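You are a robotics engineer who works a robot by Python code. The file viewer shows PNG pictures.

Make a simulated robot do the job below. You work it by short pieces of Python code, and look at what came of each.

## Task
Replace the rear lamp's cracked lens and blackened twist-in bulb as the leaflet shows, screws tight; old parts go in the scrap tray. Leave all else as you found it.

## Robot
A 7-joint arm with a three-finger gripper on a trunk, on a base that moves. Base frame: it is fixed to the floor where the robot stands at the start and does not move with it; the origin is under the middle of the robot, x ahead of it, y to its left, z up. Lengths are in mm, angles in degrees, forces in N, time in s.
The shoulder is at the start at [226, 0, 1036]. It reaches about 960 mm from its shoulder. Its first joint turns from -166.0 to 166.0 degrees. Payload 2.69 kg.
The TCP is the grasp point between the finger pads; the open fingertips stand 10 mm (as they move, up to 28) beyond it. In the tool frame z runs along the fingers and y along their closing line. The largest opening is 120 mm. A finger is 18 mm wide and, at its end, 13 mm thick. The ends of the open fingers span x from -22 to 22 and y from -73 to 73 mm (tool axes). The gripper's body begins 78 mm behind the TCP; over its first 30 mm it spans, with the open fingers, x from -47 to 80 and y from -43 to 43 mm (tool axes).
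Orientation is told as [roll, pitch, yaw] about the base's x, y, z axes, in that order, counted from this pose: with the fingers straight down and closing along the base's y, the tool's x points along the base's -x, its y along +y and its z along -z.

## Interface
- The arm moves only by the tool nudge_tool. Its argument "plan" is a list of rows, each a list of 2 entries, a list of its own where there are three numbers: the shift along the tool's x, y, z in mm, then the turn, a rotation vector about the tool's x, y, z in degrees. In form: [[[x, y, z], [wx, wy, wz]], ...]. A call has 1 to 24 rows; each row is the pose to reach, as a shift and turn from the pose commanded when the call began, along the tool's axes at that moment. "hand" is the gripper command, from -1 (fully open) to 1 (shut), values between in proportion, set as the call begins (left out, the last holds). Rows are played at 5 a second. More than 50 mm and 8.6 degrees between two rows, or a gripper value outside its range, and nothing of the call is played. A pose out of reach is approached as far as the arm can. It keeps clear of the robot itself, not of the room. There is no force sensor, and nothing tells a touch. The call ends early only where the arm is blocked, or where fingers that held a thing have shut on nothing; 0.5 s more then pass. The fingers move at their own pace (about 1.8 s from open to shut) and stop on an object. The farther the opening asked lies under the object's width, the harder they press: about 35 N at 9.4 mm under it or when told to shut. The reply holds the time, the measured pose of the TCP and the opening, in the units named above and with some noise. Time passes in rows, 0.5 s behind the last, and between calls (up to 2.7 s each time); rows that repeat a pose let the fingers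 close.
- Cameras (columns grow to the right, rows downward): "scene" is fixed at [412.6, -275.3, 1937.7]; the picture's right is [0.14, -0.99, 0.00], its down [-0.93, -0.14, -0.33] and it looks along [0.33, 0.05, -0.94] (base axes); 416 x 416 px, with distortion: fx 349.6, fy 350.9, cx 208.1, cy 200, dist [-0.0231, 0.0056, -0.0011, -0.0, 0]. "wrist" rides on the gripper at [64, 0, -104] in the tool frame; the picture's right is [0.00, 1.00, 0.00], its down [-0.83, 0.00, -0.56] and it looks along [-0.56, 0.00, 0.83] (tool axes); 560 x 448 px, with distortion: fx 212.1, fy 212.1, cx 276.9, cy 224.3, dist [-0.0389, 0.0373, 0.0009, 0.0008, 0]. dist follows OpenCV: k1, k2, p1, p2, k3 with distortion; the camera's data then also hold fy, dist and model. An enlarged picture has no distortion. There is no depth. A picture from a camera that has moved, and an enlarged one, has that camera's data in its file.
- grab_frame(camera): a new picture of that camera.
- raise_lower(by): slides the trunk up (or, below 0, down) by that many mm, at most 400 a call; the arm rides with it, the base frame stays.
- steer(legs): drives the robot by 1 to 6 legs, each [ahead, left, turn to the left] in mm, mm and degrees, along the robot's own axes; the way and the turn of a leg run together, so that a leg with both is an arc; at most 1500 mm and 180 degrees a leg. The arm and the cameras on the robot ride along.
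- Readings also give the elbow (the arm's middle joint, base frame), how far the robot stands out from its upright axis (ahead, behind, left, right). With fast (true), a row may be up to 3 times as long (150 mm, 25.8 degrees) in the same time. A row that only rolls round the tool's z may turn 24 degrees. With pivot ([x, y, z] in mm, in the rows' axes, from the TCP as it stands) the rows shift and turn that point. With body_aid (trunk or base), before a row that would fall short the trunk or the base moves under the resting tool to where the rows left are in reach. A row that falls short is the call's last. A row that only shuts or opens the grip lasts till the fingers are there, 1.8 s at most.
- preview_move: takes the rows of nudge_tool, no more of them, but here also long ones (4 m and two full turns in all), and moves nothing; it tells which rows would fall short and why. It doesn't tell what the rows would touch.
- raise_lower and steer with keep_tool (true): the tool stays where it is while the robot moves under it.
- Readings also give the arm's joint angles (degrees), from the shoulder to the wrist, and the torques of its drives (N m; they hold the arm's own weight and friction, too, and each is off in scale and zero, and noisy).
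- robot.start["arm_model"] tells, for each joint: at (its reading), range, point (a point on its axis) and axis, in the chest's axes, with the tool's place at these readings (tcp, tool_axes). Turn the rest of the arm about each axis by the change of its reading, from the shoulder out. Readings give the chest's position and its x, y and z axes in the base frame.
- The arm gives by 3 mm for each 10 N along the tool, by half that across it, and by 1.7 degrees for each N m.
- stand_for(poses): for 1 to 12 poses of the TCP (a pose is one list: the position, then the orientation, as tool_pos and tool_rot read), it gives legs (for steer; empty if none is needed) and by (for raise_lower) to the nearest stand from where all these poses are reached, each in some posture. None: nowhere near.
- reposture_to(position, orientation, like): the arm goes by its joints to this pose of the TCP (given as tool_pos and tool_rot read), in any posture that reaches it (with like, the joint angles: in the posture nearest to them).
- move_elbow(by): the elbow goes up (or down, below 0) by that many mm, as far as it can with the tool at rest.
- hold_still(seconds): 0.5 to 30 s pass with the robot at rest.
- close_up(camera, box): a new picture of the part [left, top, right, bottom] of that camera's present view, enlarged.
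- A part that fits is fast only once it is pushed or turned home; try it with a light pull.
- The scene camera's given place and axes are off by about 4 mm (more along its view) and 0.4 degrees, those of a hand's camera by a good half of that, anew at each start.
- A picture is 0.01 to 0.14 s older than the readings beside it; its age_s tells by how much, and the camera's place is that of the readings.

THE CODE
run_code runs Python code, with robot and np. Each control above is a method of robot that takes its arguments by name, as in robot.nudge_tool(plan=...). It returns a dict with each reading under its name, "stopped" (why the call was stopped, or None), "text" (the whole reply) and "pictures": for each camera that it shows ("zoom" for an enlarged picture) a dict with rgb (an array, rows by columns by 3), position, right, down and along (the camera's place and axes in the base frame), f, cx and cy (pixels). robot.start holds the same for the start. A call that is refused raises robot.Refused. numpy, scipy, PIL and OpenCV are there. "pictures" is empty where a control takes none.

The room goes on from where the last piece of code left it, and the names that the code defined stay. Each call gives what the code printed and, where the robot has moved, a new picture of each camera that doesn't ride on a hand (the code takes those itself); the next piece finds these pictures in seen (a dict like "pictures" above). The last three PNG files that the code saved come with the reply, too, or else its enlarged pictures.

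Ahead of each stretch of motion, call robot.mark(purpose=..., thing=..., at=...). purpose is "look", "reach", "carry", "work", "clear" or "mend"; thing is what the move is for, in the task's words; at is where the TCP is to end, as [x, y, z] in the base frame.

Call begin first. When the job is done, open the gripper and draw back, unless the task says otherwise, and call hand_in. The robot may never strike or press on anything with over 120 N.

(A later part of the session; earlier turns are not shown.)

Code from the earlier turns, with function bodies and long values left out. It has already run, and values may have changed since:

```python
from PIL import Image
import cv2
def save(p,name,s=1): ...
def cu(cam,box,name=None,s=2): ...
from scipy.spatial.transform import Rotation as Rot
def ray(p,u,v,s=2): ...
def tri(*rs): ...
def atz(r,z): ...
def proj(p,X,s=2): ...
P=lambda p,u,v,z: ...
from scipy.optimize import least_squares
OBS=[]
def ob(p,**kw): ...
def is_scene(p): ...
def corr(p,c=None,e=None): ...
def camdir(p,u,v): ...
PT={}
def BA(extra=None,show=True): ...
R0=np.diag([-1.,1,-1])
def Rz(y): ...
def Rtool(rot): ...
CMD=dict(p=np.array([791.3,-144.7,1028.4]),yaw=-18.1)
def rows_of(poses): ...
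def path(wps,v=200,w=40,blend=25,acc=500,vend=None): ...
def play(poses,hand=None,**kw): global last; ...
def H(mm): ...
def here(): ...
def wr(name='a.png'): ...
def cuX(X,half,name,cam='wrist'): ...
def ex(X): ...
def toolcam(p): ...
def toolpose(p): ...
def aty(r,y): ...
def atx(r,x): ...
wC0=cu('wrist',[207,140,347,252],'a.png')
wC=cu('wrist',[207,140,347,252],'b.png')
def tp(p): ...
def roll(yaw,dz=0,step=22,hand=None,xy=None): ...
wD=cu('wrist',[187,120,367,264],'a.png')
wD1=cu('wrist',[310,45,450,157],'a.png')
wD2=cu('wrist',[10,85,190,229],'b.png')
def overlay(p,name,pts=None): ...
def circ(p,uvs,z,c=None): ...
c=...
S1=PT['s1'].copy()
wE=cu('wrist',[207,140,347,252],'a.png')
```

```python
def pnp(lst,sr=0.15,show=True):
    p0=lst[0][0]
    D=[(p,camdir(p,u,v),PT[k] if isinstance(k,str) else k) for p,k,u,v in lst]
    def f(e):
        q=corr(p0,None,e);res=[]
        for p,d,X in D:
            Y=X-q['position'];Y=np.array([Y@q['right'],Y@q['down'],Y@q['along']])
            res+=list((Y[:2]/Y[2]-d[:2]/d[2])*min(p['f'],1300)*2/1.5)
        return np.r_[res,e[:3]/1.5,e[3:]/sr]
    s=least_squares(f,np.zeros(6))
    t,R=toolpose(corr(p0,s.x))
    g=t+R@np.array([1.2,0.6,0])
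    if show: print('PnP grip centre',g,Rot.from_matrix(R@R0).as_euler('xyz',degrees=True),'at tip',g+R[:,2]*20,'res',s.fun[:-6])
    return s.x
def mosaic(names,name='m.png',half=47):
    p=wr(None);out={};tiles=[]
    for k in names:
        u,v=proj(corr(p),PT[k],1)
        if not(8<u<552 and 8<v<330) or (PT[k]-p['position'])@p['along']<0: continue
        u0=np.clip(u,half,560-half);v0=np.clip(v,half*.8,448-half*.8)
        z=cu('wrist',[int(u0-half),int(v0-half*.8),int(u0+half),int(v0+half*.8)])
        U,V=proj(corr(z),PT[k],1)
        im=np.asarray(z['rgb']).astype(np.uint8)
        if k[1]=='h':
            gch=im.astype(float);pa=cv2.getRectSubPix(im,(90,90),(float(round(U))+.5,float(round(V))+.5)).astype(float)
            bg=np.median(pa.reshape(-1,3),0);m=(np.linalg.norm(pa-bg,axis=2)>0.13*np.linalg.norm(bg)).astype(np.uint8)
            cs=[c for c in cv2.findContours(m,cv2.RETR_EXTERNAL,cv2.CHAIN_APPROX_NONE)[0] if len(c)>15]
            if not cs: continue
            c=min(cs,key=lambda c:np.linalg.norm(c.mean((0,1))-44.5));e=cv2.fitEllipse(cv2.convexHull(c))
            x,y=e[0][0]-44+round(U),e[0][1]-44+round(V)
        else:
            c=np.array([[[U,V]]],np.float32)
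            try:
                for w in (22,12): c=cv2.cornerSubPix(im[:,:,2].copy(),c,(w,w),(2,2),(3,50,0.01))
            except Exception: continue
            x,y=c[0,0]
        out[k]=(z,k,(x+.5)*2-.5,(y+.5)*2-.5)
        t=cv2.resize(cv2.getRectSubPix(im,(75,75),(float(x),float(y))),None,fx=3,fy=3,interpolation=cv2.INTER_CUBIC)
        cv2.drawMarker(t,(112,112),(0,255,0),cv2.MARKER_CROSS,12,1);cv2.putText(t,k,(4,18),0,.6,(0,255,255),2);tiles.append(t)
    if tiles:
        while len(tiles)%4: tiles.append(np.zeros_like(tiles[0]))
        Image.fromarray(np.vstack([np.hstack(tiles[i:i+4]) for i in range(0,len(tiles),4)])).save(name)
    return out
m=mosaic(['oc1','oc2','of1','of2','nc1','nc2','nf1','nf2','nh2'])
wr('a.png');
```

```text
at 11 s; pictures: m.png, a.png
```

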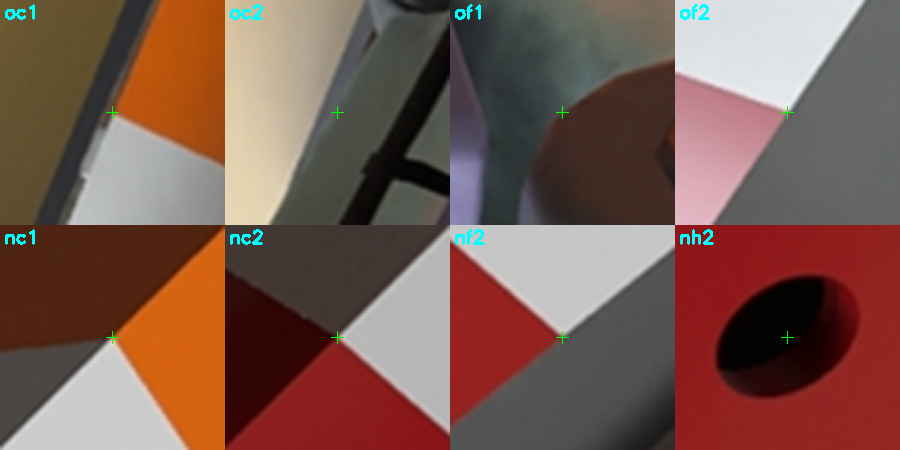

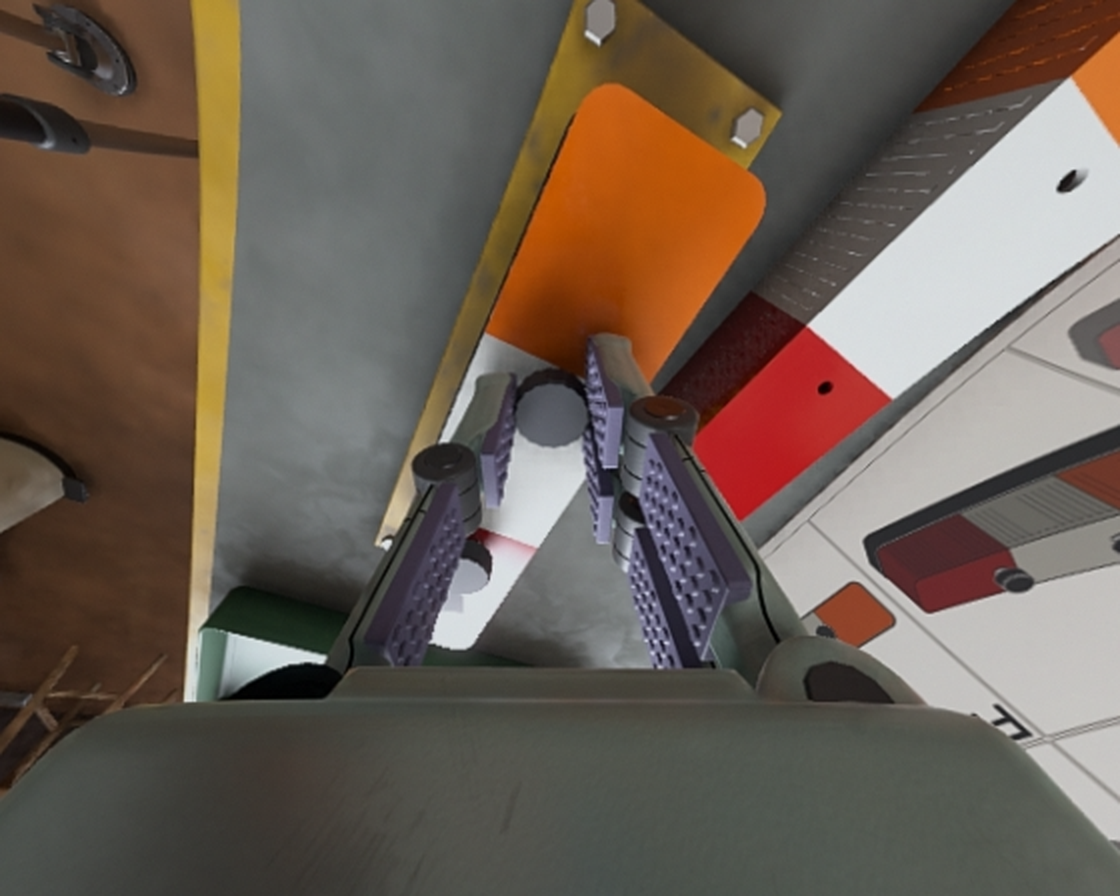

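```python
def addobs(m,keys):
    for k in keys: OBS.append((k,m[k][0],m[k][2],m[k][3]))
ks=['oc1','of2','nc1','nc2','nf2','nh2']
addobs(m,ks);BA(ex,False)
pnp([m[k] for k in ks])
pnp([(wC0,'oc1',449,108),(wC0,'of1',786,638)])
pnp([(o[1],o[0],o[2],o[3]) for o in OBS if o[1] is wD1 or o[1] is wD2 or o[1] is wD])
play([here()+[0,0,3,0]])
m=mosaic(ks);pnp([m[k] for k in ks]);tp(m['oc1'][0])
```

```text
cal {'s': array([ 0.02, -1.14,  3.12, -0.13,  0.29, -0.2 ]), 'w': array([ 1.41, -1.37, -3.26,  0.07, -0.15, -0.03])} [0.21 1.22 1.82 0.05 0.05 0.06] rms 0.6394366588496834 pose rms [0.35 0.24 0.2  0.04 0.05 0.03]
worst [('boltf', (622, 374), np.float64(2.2)), ('s2', (225, 597), np.float64(1.9)), ('nc2', (324, 314), np.float64(1.9)), ('boltf', (33, 550), np.float64(1.9))]
PnP grip centre [ 810.77 -322.5   939.1 ] [ -0.19   0.21 -81.83] at tip [ 810.7  -322.44  919.1 ] res [ 0.2   0.09 -0.38 -0.06 -0.03 -0.05  0.26 -0.12 -0.13 -0.27 -0.02  0.43]
PnP grip centre [ 811.25 -322.34  938.14] [ -0.23   0.18 -50.  ] at tip [ 811.14 -322.34  918.14] res [-0.2   0.12  0.2  -0.14]
PnP grip centre [ 810.9  -322.87  938.7 ] [ -0.2   -0.11 115.02] at tip [ 810.95 -322.8   918.7 ] res [-0.84 -0.18 -0.96  0.33  1.02  0.13  0.08 -0.29  0.14 -0.15 -0.77  0.01  0.66 -0.16  0.02  0.38 -0.18  0.2   0.09 -0.39  1.48 -0.05]
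t 11.7 cmd [ 810.56 -322.41  944.    278.  ] meas [810.1, -322.5, 939.7] [-0.1, 0.2, -81.8] open 23.9 
  q [-62.7, 113.5, 85.2, 109.0, 66.3, 86.9, -162.8] tq [-1.74, 18.32, -15.69, -8.11, 0.03, 0.14, 0.2]  
PnP grip centre [ 810.79 -322.54  939.11] [ -0.21   0.3  -81.9 ] at tip [ 810.7  -322.44  919.11] res [ 0.02  0.04 -0.12 -0.05  0.02  0.03  0.44 -0.11  0.06 -0.35 -0.49  0.44]
camTCP [ 810.43 -323.62  938.9 ] [ -0.21   0.27 -81.85]
at 12 s; pictures: scene, m.png
```

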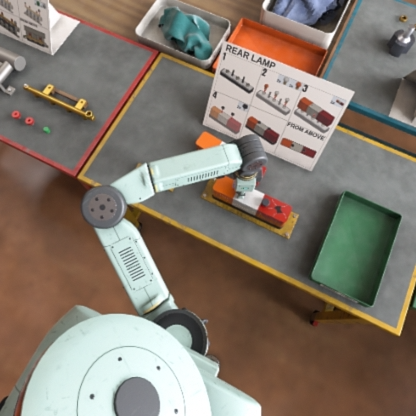

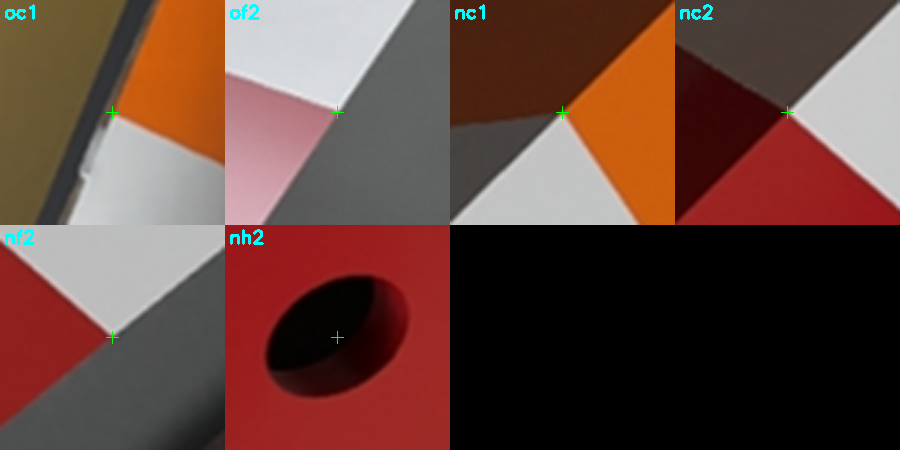

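```python
def rollrows(a,b,step=23):
    n=int(np.ceil(abs(b[3]-a[3])/step+0.8)); w=np.ones(n)
    if n>2: w[0]=w[-1]=0.6
    return [a+(b-a)*t for t in np.cumsum(w)/w.sum()]
def stroke(yaw,z,hand,step=23):
    a=here();b=a.copy();b[2]=z;b[3]=yaw
    return play([a]+rollrows(a,b,step),hand=hand)
robot.mark(purpose='work',thing='left lens screw',at=[810.6,-322.4,943])
stroke(-50,939.6,H(36))
x=cu('wrist',[207,140,347,252],'a.png');tp(x)
stroke(278,943.5,H(15))
m=mosaic(ks);pnp([m[k] for k in ks]);tp(m['oc1'][0])
x=cu('wrist',[207,140,347,252],'b.png')
```

```text
t 16.6 cmd [ 810.56 -322.41  939.6   -50.  ] meas [809.5, -322.7, 940.4] [0.0, -0.1, -49.9] open 35.5 
  q [-60.7, 99.9, 76.1, 109.3, 75.9, 99.4, 160.8] tq [-1.6, 14.85, -10.32, -2.48, -0.15, 0.1, 0.08]  
camTCP [ 809.96 -323.2   938.97] [ -0.08  -0.15 -49.83]
t 21.1 cmd [ 810.56 -322.41  943.5   278.  ] meas [809.8, -321.3, 940.0] [0.0, 0.2, -82.0] open 24.5 
  q [-62.5, 110.9, 83.5, 109.0, 68.2, 89.3, -163.6] tq [-0.02, 16.07, -13.58, -4.79, -0.51, -0.63, 0.08]  
PnP grip centre [ 810.67 -321.81  940.21] [ -0.1    0.26 -82.09] at tip [ 810.63 -321.72  920.21] res [ 0.41  0.1  -0.52  0.02  0.08 -0.17  0.3   0.12 -0.45 -0.5   0.    0.5 ]
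camTCP [ 809.09 -322.62  939.37] [ -0.09   0.21 -82.  ]
at 21 s; pictures: scene, a.png, m.png, b.png
```

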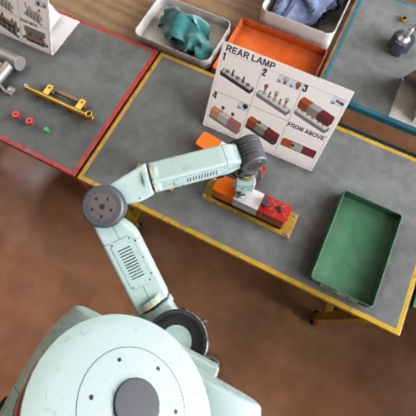

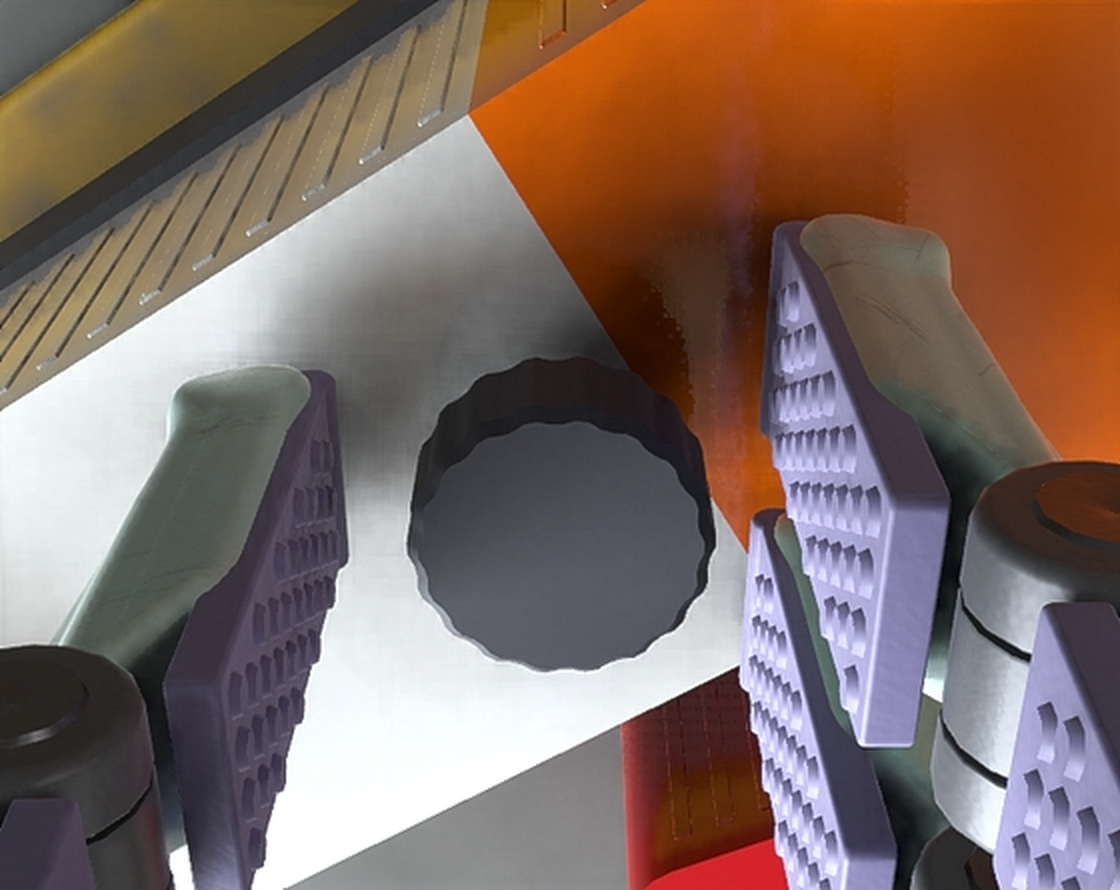

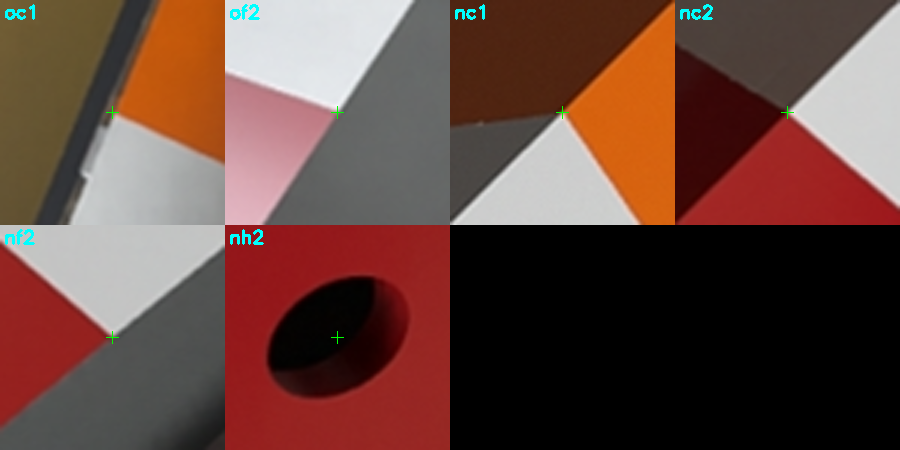

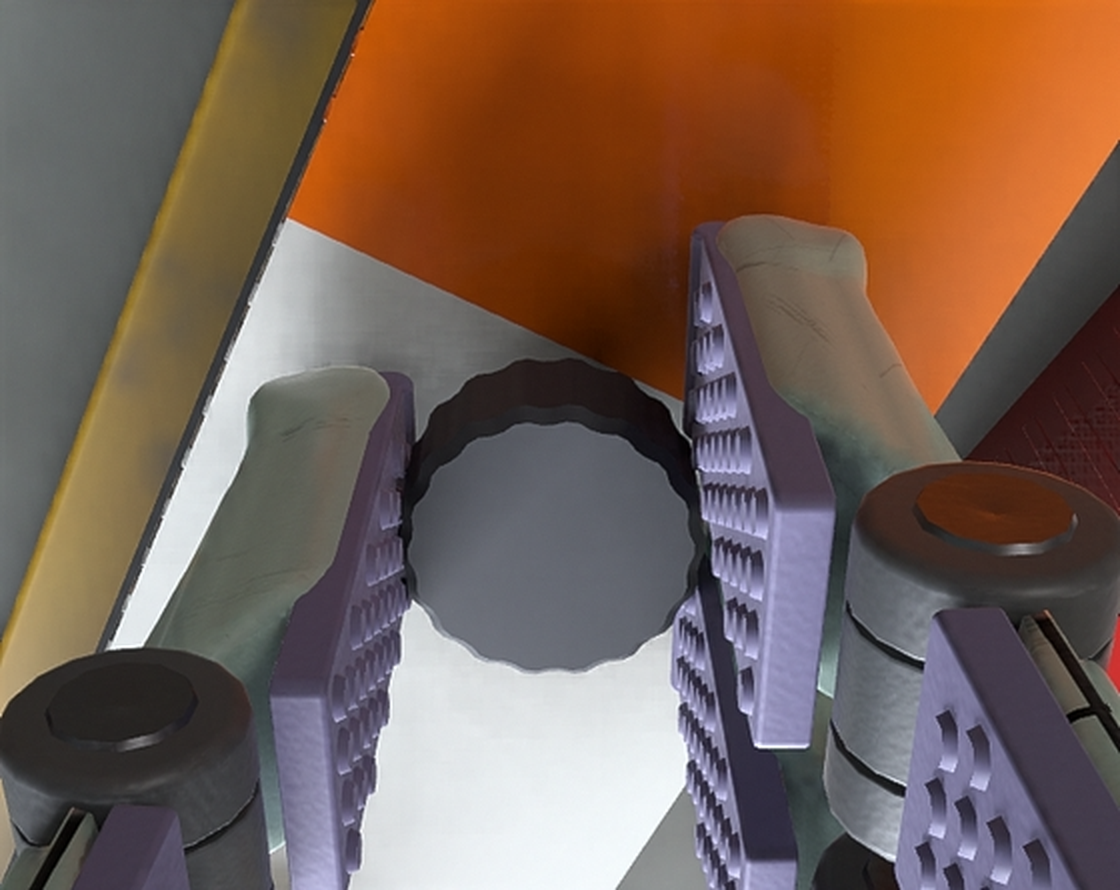

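```python
robot.mark(purpose='work',thing='left lens screw',at=[810.6,-322.4,944.5])
stroke(-50,940.7,H(36))
stroke(278,944.6,H(15))
m=mosaic(ks);pnp([m[k] for k in ks]);tp(m['oc1'][0])
x=cu('wrist',[207,140,347,252],'b.png')
```

```text
t 25.4 cmd [ 810.56 -322.41  940.7   -50.  ] meas [809.2, -323.1, 941.7] [-0.2, -0.3, -50.1] open 35.4 
  q [-60.4, 99.1, 75.2, 109.0, 76.3, 100.6, 160.9] tq [-1.35, 14.92, -10.77, -2.74, -0.18, 0.2, 0.12]  
t 29.9 cmd [ 810.56 -322.41  944.6   278.  ] meas [809.8, -322.3, 941.1] [0.1, 0.0, -81.7] open 24.0 
  q [-62.9, 113.7, 85.1, 108.9, 66.0, 86.8, -162.7] tq [-1.25, 15.82, -12.79, -4.99, -0.29, -0.15, 0.04]  
PnP grip centre [ 810.73 -322.05  942.09] [ -0.14   0.11 -81.86] at tip [ 810.68 -322.02  922.09] res [ 0.37 -0.04 -0.59  0.17 -0.01  0.02  0.31  0.1  -0.11 -0.34 -0.14  0.06]
camTCP [ 810.55 -323.67  942.98] [ -0.07   0.1  -81.72]
at 30 s; pictures: scene, m.png, b.png
```

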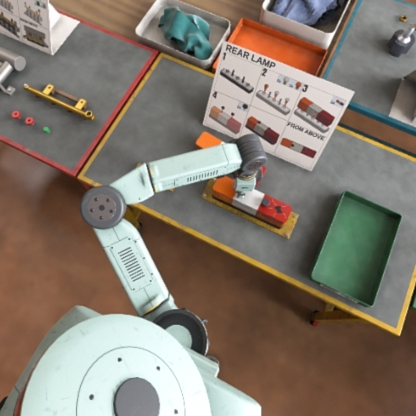

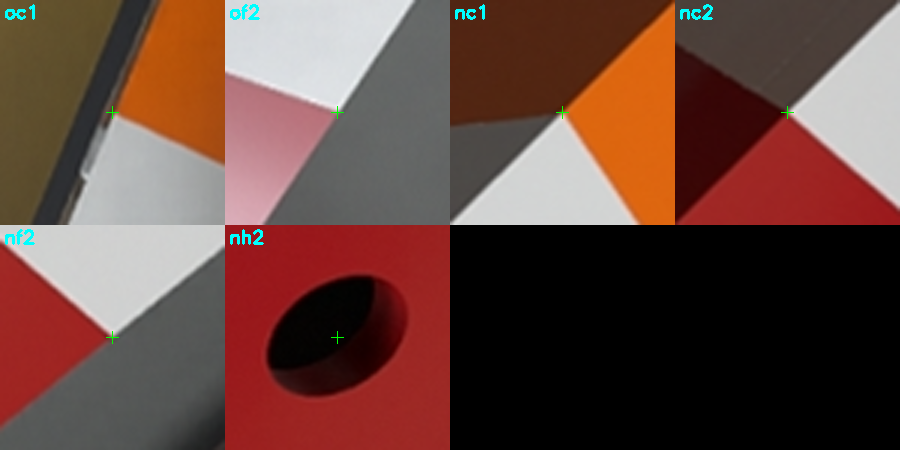

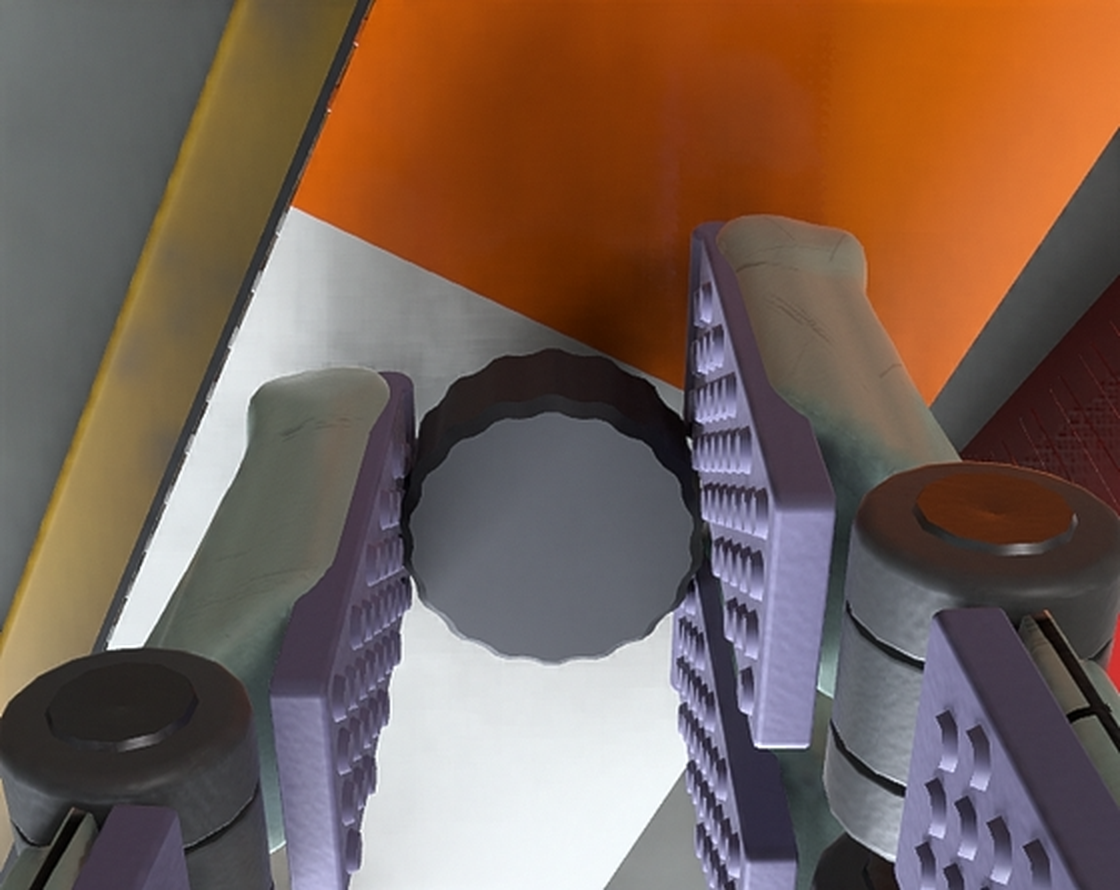

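```python
robot.mark(purpose='work',thing='left lens screw',at=[810.6,-322.4,946])
stroke(-50,941.3,H(36))
stroke(278,946.0,H(15))
m=mosaic(ks,'/tmp/m.png');pnp([m[k] for k in ks]);tp(m['oc1'][0])
x=cu('wrist',[207,140,347,252],'b.png')
```

```text
t 34.1 cmd [ 810.56 -322.41  941.3   -50.  ] meas [809.1, -321.5, 942.0] [-0.1, 0.1, -50.1] open 35.7 
  q [-60.5, 100.1, 75.9, 108.8, 75.6, 99.8, 161.1] tq [-1.93, 15.46, -10.82, -2.64, -0.2, 0.27, 0.07]  
t 38.6 cmd [ 810.56 -322.41  946.    278.  ] meas [809.6, -321.5, 942.5] [-0.2, 0.1, -81.8] open 23.8 
  q [-62.6, 111.6, 83.7, 108.8, 67.5, 88.9, -163.4] tq [-1.4, 17.46, -13.93, -6.44, -0.03, -0.17, 0.1]  
PnP grip centre [ 810.67 -322.02  942.15] [ -0.24   0.13 -82.03] at tip [ 810.58 -321.98  922.15] res [ 0.55 -0.27 -0.29  0.15 -0.02 -0.46  0.32  0.47 -0.36 -0.14 -0.35  0.49]
camTCP [ 809.26 -323.65  941.73] [ -0.24   0.15 -81.88]
at 39 s; pictures: scene, m.png, b.png
```

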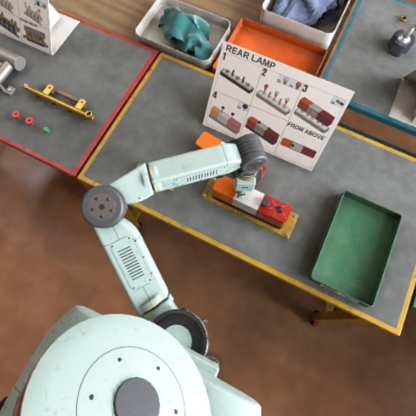

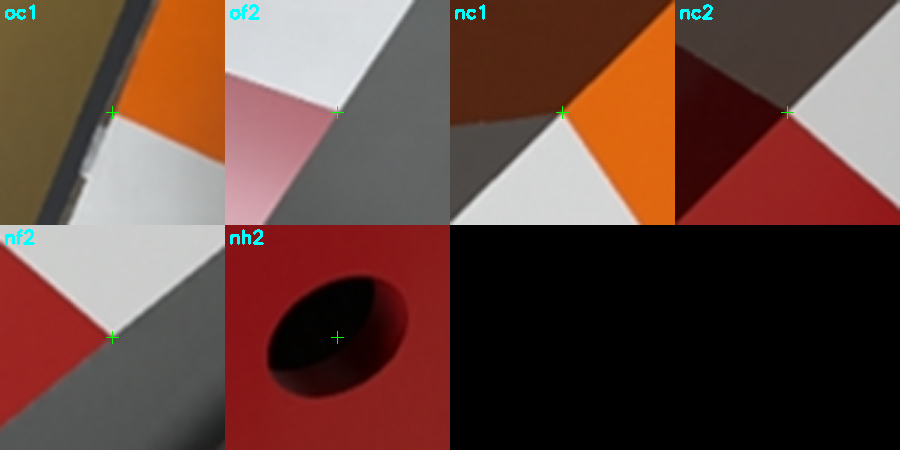

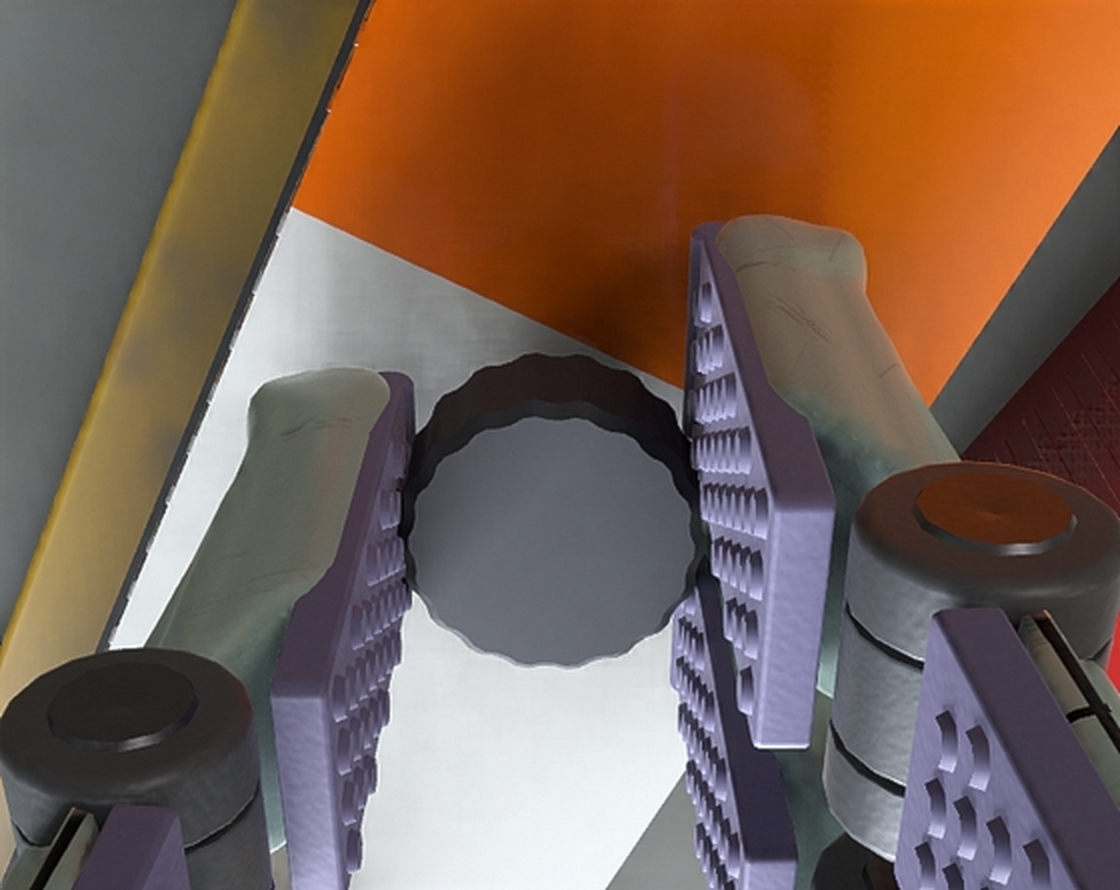

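```python
def grip_z(lst):
    e=pnp(lst,show=False);t,R=toolpose(corr(lst[0][0],e));return t+R@np.array([1.2,0.6,0])
def headedge(x):
    g=np.asarray(x['rgb']).astype(float)[310:360,255:298]
    d=np.abs(np.diff(g,axis=0)).sum(2);return (np.mean(np.argmax(d,0))+310.5+.5)*2-.5
e0=headedge(wE);tc=toolcam(wE);k=proj(tc,[-11,1,11.3])[1]-proj(tc,[-11,1,12.3])[1];print(e0,headedge(x),k)
PXMM=k
out=942.15-938.14+(headedge(x)-e0)/k;n1=4;print(out)
for i in range(3):
    robot.mark(purpose='work',thing='left lens screw',at=[810.6,-322.4,938.3+out+4.6])
    stroke(-50,938.3+out,H(36))
    stroke(278,938.3+out+4.6,H(15));n1+=1
    m=mosaic(ks,'/tmp/m.png');g=grip_z([m[k] for k in ks]);x=cu('wrist',[207,140,347,252],'b.png')
    new=g[2]-938.14+(headedge(x)-e0)/PXMM;print('stroke',n1,g,'out',new)
    d=new-out;out=new
    if d>2 or d<0.4: break
```

```text
665.2674418604652 665.0813953488372 6.53851092027719
3.981546042532242
t 42.6 cmd [ 810.56 -322.41  942.28  -50.  ] meas [809.2, -321.7, 942.7] [-0.2, 0.0, -50.0] open 35.7 
  q [-60.3, 99.2, 75.1, 108.8, 76.2, 100.8, 160.8] tq [-1.22, 15.1, -10.67, -2.54, -0.26, 0.22, 0.05]  
t 46.8 cmd [ 810.56 -322.41  946.88  278.  ] meas [809.2, -322.7, 947.0] [0.1, 0.0, -82.0] open 24.1 
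  q [-62.8, 112.5, 83.6, 108.7, 66.7, 88.6, -163.0] tq [-0.83, 14.79, -9.92, -4.56, -0.3, 0.2, 0.13]  
stroke 5 [ 810.18 -322.26  947.32] out 9.262649022472655
at 47 s; pictures: scene, m.png, b.png
```

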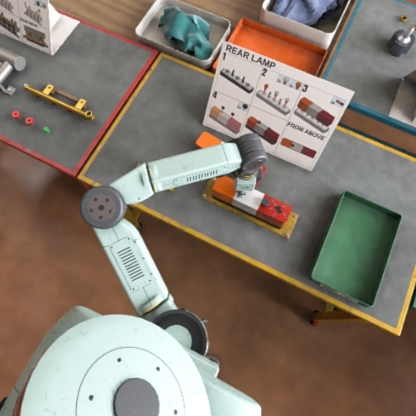

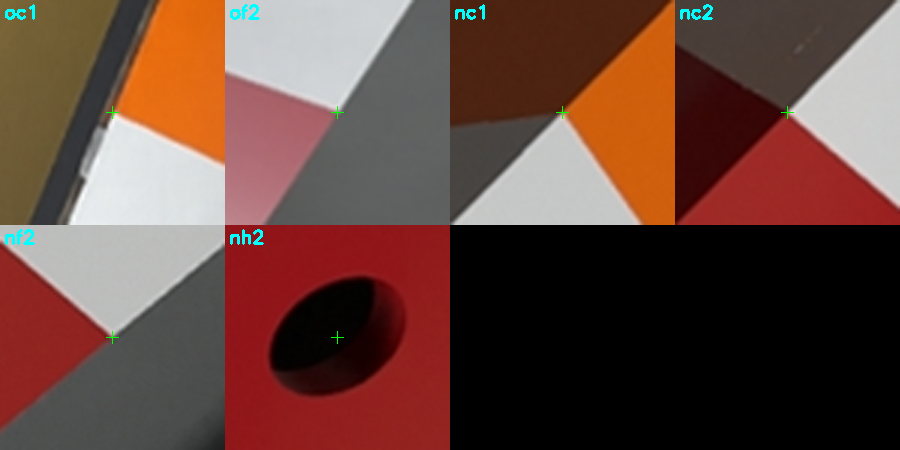

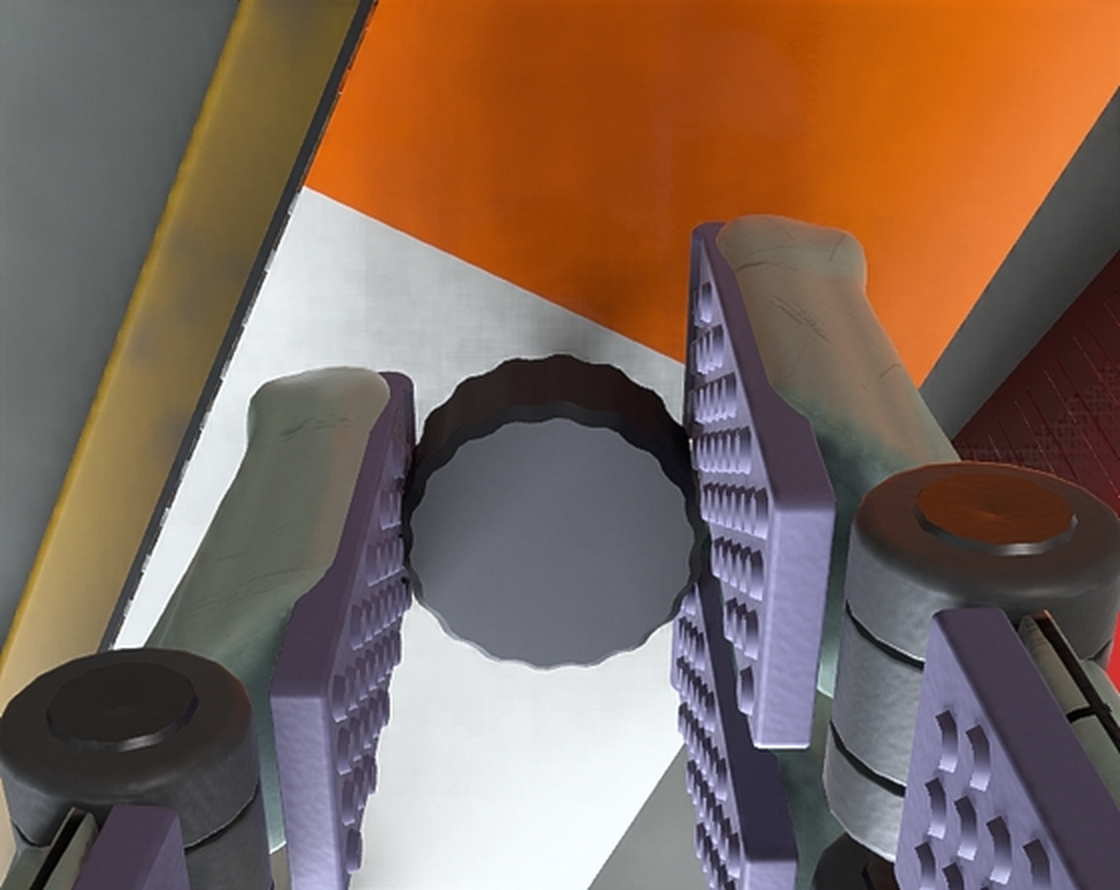

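```python
B1=PT['bh1'].copy();B2=PT['bh2'].copy();print(B1,B2)
robot.mark(purpose='carry',thing='left lens screw',at=[B1[0],B1[1],865])
play(path([[S1[0],S1[1],982,278],[B1[0]-8,B1[1]-60,972,258],[B1[0],B1[1],925,252],[B1[0],B1[1],893,252]],v=220,blend=45))
m=mosaic(['bh1','bh2']);tp(m['bh1'][0])
x=cu('wrist',[207,110,347,222],'b.png');wr('a.png');
```

```text
[850.94 -39.08 836.01] [836.93 -81.86 836.01]
t 49.3 cmd [850.94 -39.08 893.   252.  ] meas [849.9, -37.3, 894.0] [-0.1, 0.0, -107.8] open 24.1 
  q [-88.5, 98.8, 84.2, 98.5, 80.4, 94.5, -101.3] tq [-1.25, 17.3, -11.02, -2.3, -0.33, 0.2, 0.15]  
camTCP [849.67 -38.71 893.72] [  -0.1    -0.02 -107.78]
at 49 s; pictures: scene, m.png, b.png, a.png
```

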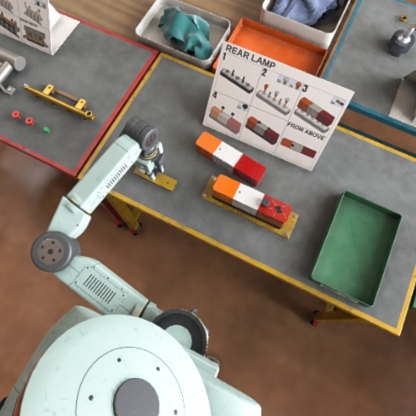

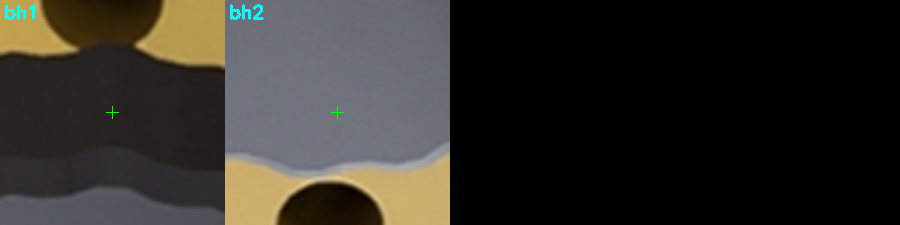

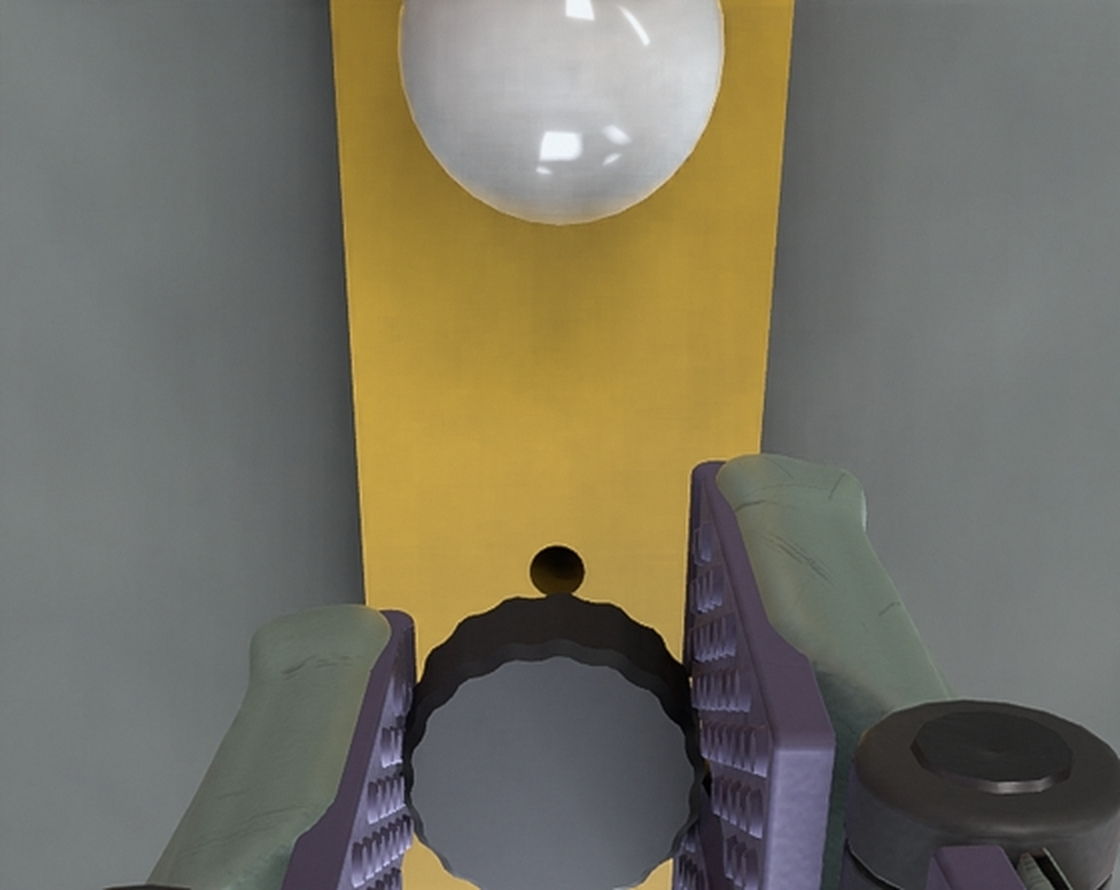

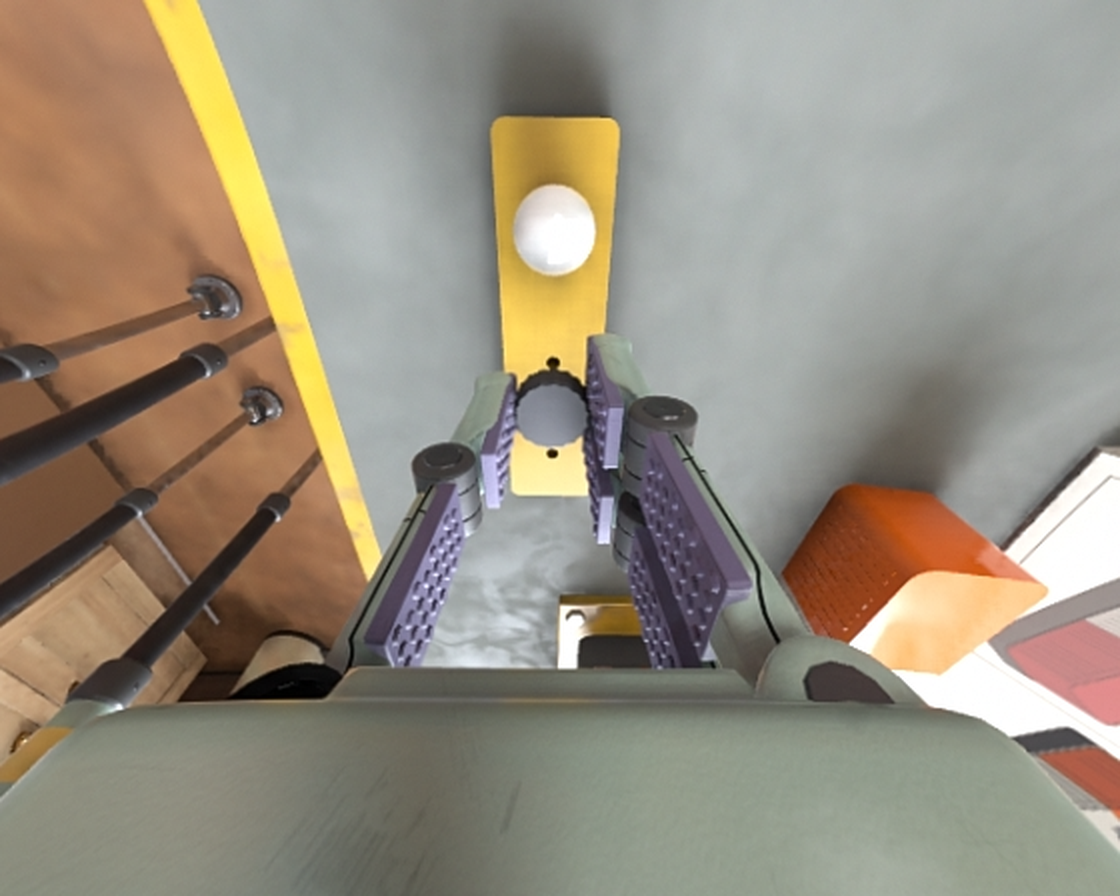

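```python
wF=cu('wrist',[227,160,327,240],'a.png')
wF2=cu('wrist',[227,72,327,152],'b.png')
sF=cu('scene',[122,140,188,206],'c.png')
```

```text
at 49 s; pictures: a.png, b.png, c.png
```

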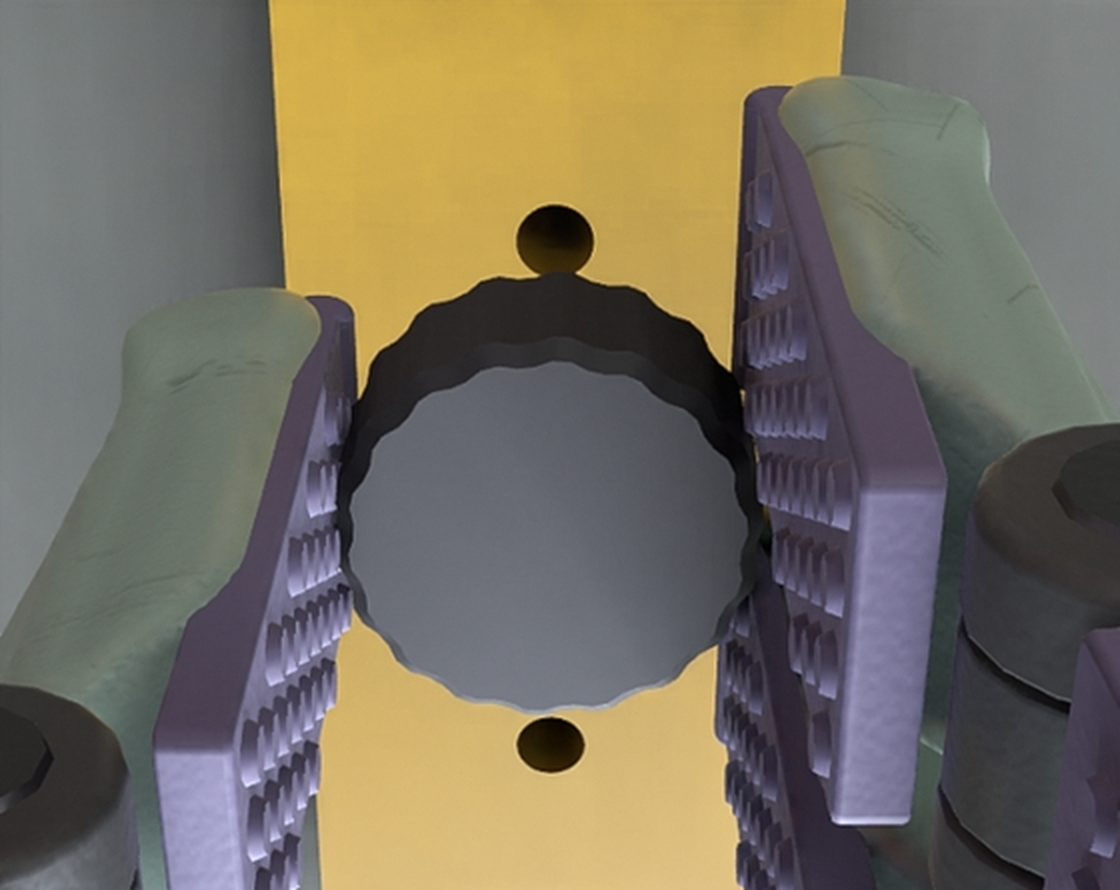

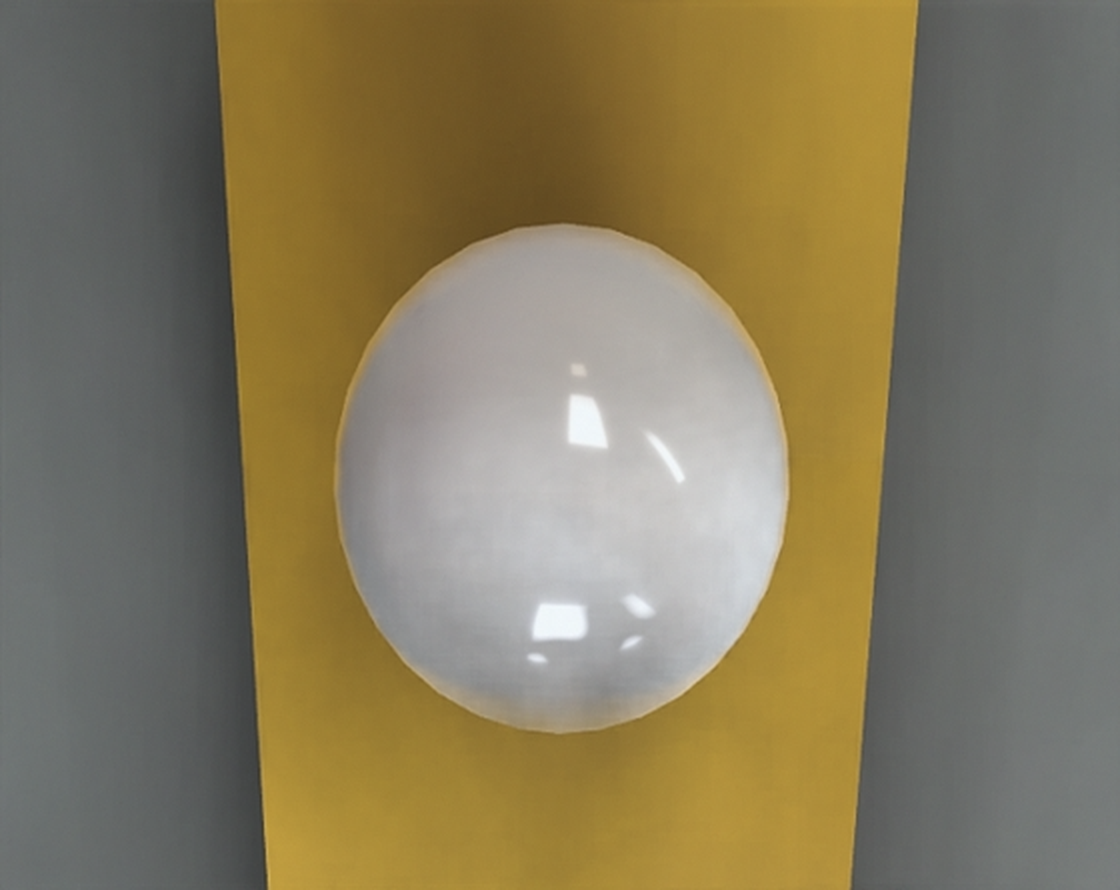

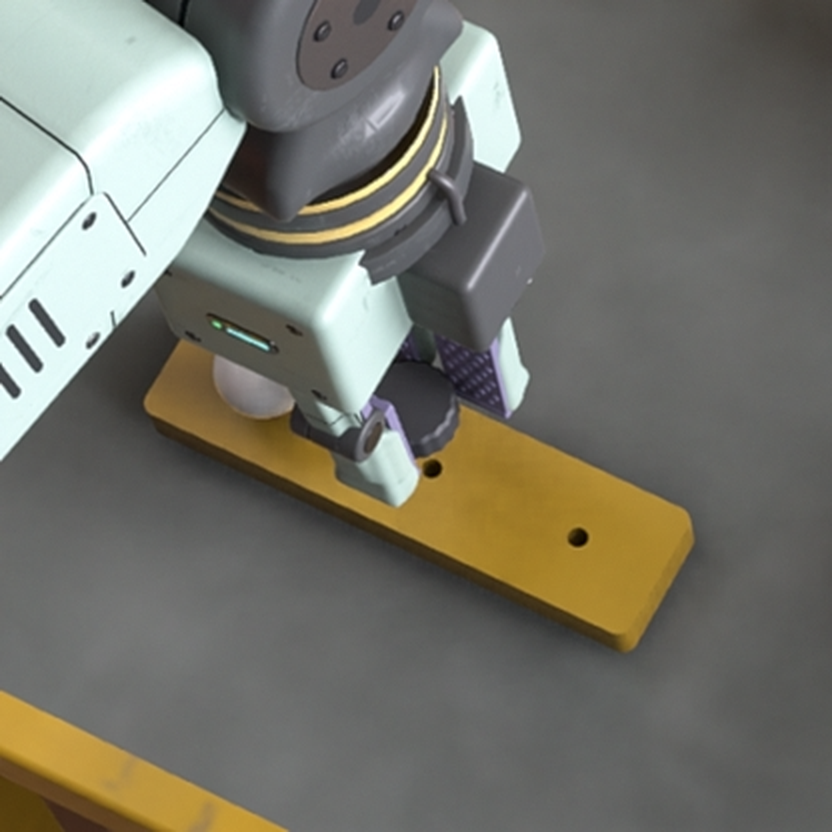

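```python
def cone(q,uvs):
    D=np.array([ray(q,u,v)[1] for u,v in uvs]);a=np.linalg.lstsq(D,np.ones(len(D)),rcond=None)[0]
    n=np.linalg.norm(a);return (np.array(q['position']),a/n),np.arccos(1/n)
rr,al=cone(corr(wF2),[(564,224),(789,480),(560,734),(335,478),(725,304),(402,657)])
ob(wF2,nb=tuple(proj(corr(wF2),rr[0]+100*rr[1])))
ob(wF,bh1=(555,241),bh2=(551,745))
BA(ex)
print('bulb r',np.linalg.norm(PT['nb']-rr[0])*np.sin(al))
e=pnp([(wF,'bh1',555,241),(wF,'bh2',551,745),(wF2,'nb',*OBS[-3][2:])])
print(circ(wD1,[(793,133),(863,147),(913,192),(935,258),(932,335),(863,490),(800,548),(730,582),(660,591),(597,575),(553,533),(531,470),(529,400),(550,320),(590,245),(650,188),(720,148)],PT['s2'][2]))
tc=toolcam(wF)
for z in (10,11.3,12.5): print(circ(wF,[(558,362),(626,376),(686,411),(725,462),(744,524),(741,586),(713,641),(665,682),(603,704),(533,707),(467,697),(408,665),(369,616),(352,556),(357,495),(384,438),(430,393),(491,367)],z,tc))
t,R=toolpose(corr(wF,e));print('hole in tool',R.T@(PT['bh1']-t), 'hole dia',np.linalg.norm(atz(ray(corr(wF),517,241),836)-atz(ray(corr(wF),594,241),836)))
```

```text
bh1 [850.69 -39.02 836.28] [0.27 0.27 2.2 ]
bh2 [836.75 -81.83 836.29] [0.26 0.28 2.2 ]
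boltf [ 876.14 -232.38  833.92] [0.26 0.26 2.21]
boltn [ 811.41 -211.13  833.99] [0.21 0.21 2.21]
boltr [ 718.63 -494.85  834.04] [0.38 0.52 2.22]
nb [866.21   8.56 851.53] [0.29 0.28 2.21]
nb2 [ 908.28 -294.14  822.61] [0.46 0.49 2.26]
nc1 [ 943.22 -219.58  879.93] [0.28 0.23 2.2 ]
nc2 [ 907.81 -293.52  879.97] [0.24 0.21 2.2 ]
nf1 [ 995.35 -244.47  880.02] [0.36 0.28 2.21]
nf2 [ 959.89 -318.49  880.11] [0.31 0.25 2.21]
nh1 [ 965.29 -240.33  880.01] [0.31 0.25 2.2 ]
nh2 [ 928.29 -317.77  879.99] [0.27 0.23 2.2 ]
ob2 [ 760.95 -383.65  851.15] [0.28 0.65 2.32]
oc1 [ 786.07 -305.03  909.66] [0.17 0.18 2.19]
oc2 [ 760.53 -383.15  909.57] [0.23 0.25 2.19]
of1 [ 841.1  -323.1   909.74] [0.2  0.2  2.19]
of2 [ 815.7  -401.16  909.65] [0.21 0.26 2.2 ]
s1 [ 810.59 -322.38  927.36] [0.24 0.24 2.22]
s2 [ 783.96 -404.55  927.38] [0.24 0.27 2.2 ]
cal {'s': array([ 0.16, -1.18,  2.97, -0.14,  0.28, -0.21]), 'w': array([ 1.42, -1.38, -3.19,  0.08, -0.14, -0.04])} [0.2  1.22 1.82 0.05 0.04 0.05] rms 0.6444464450334823 pose rms [0.32 0.22 0.21 0.03 0.05 0.03]
worst [('boltf', (622, 374), np.float64(2.1)), ('s2', (225, 597), np.float64(1.9)), ('nc2', (324, 314), np.float64(1.9)), ('boltf', (33, 550), np.float64(1.9))]
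bulb r 12.857863595027453
PnP grip centre [850.65 -37.87 893.44] [  -0.09   -0.02 -107.76] at tip [850.62 -37.87 873.44] res [ 0.14 -0.28 -0.03  0.15 -0.09  0.11]
(array([ 783.68, -404.44,  927.38]), np.float64(11.659433473829209), np.float64(0.10824549471491977))
(array([ 1.19,  0.82, 10.  ]), np.float64(11.306229896344407), np.float64(0.13955875972461498))
(array([ 0.45,  0.82, 11.3 ]), np.float64(11.433065113413587), np.float64(0.14112435371534762))
(array([-0.23,  0.81, 12.5 ]), np.float64(11.550143775323603), np.float64(0.14256951739910298))
hole in tool [ 0.13  1.07 57.16] hole dia 5.684689304680962
at 49 s; pictures: none, as the robot has not moved
```

```python
h=here();tx,ty=h[0]+.05,h[1]-.65
play(path([[tx,ty,880,252],[tx,ty,868.5,252]],v=60,acc=200,blend=4))
x=cu('wrist',[227,160,327,240],'a.png');tp(x)
x2=cu('wrist',[227,72,327,152],'b.png')
```

```text
t 50.5 cmd [850.99 -39.73 868.5  252.  ] meas [850.0, -38.5, 869.9] [-0.1, 0.2, -107.8] open 24.1 
  q [-88.5, 97.2, 86.3, 99.5, 82.4, 92.6, -101.9] tq [-0.07, 15.74, -10.56, -0.47, -0.72, -0.25, 0.09]  
camTCP [849.92 -38.81 869.3 ] [  -0.14    0.27 -107.72]
at 51 s; pictures: scene, a.png, b.png
```

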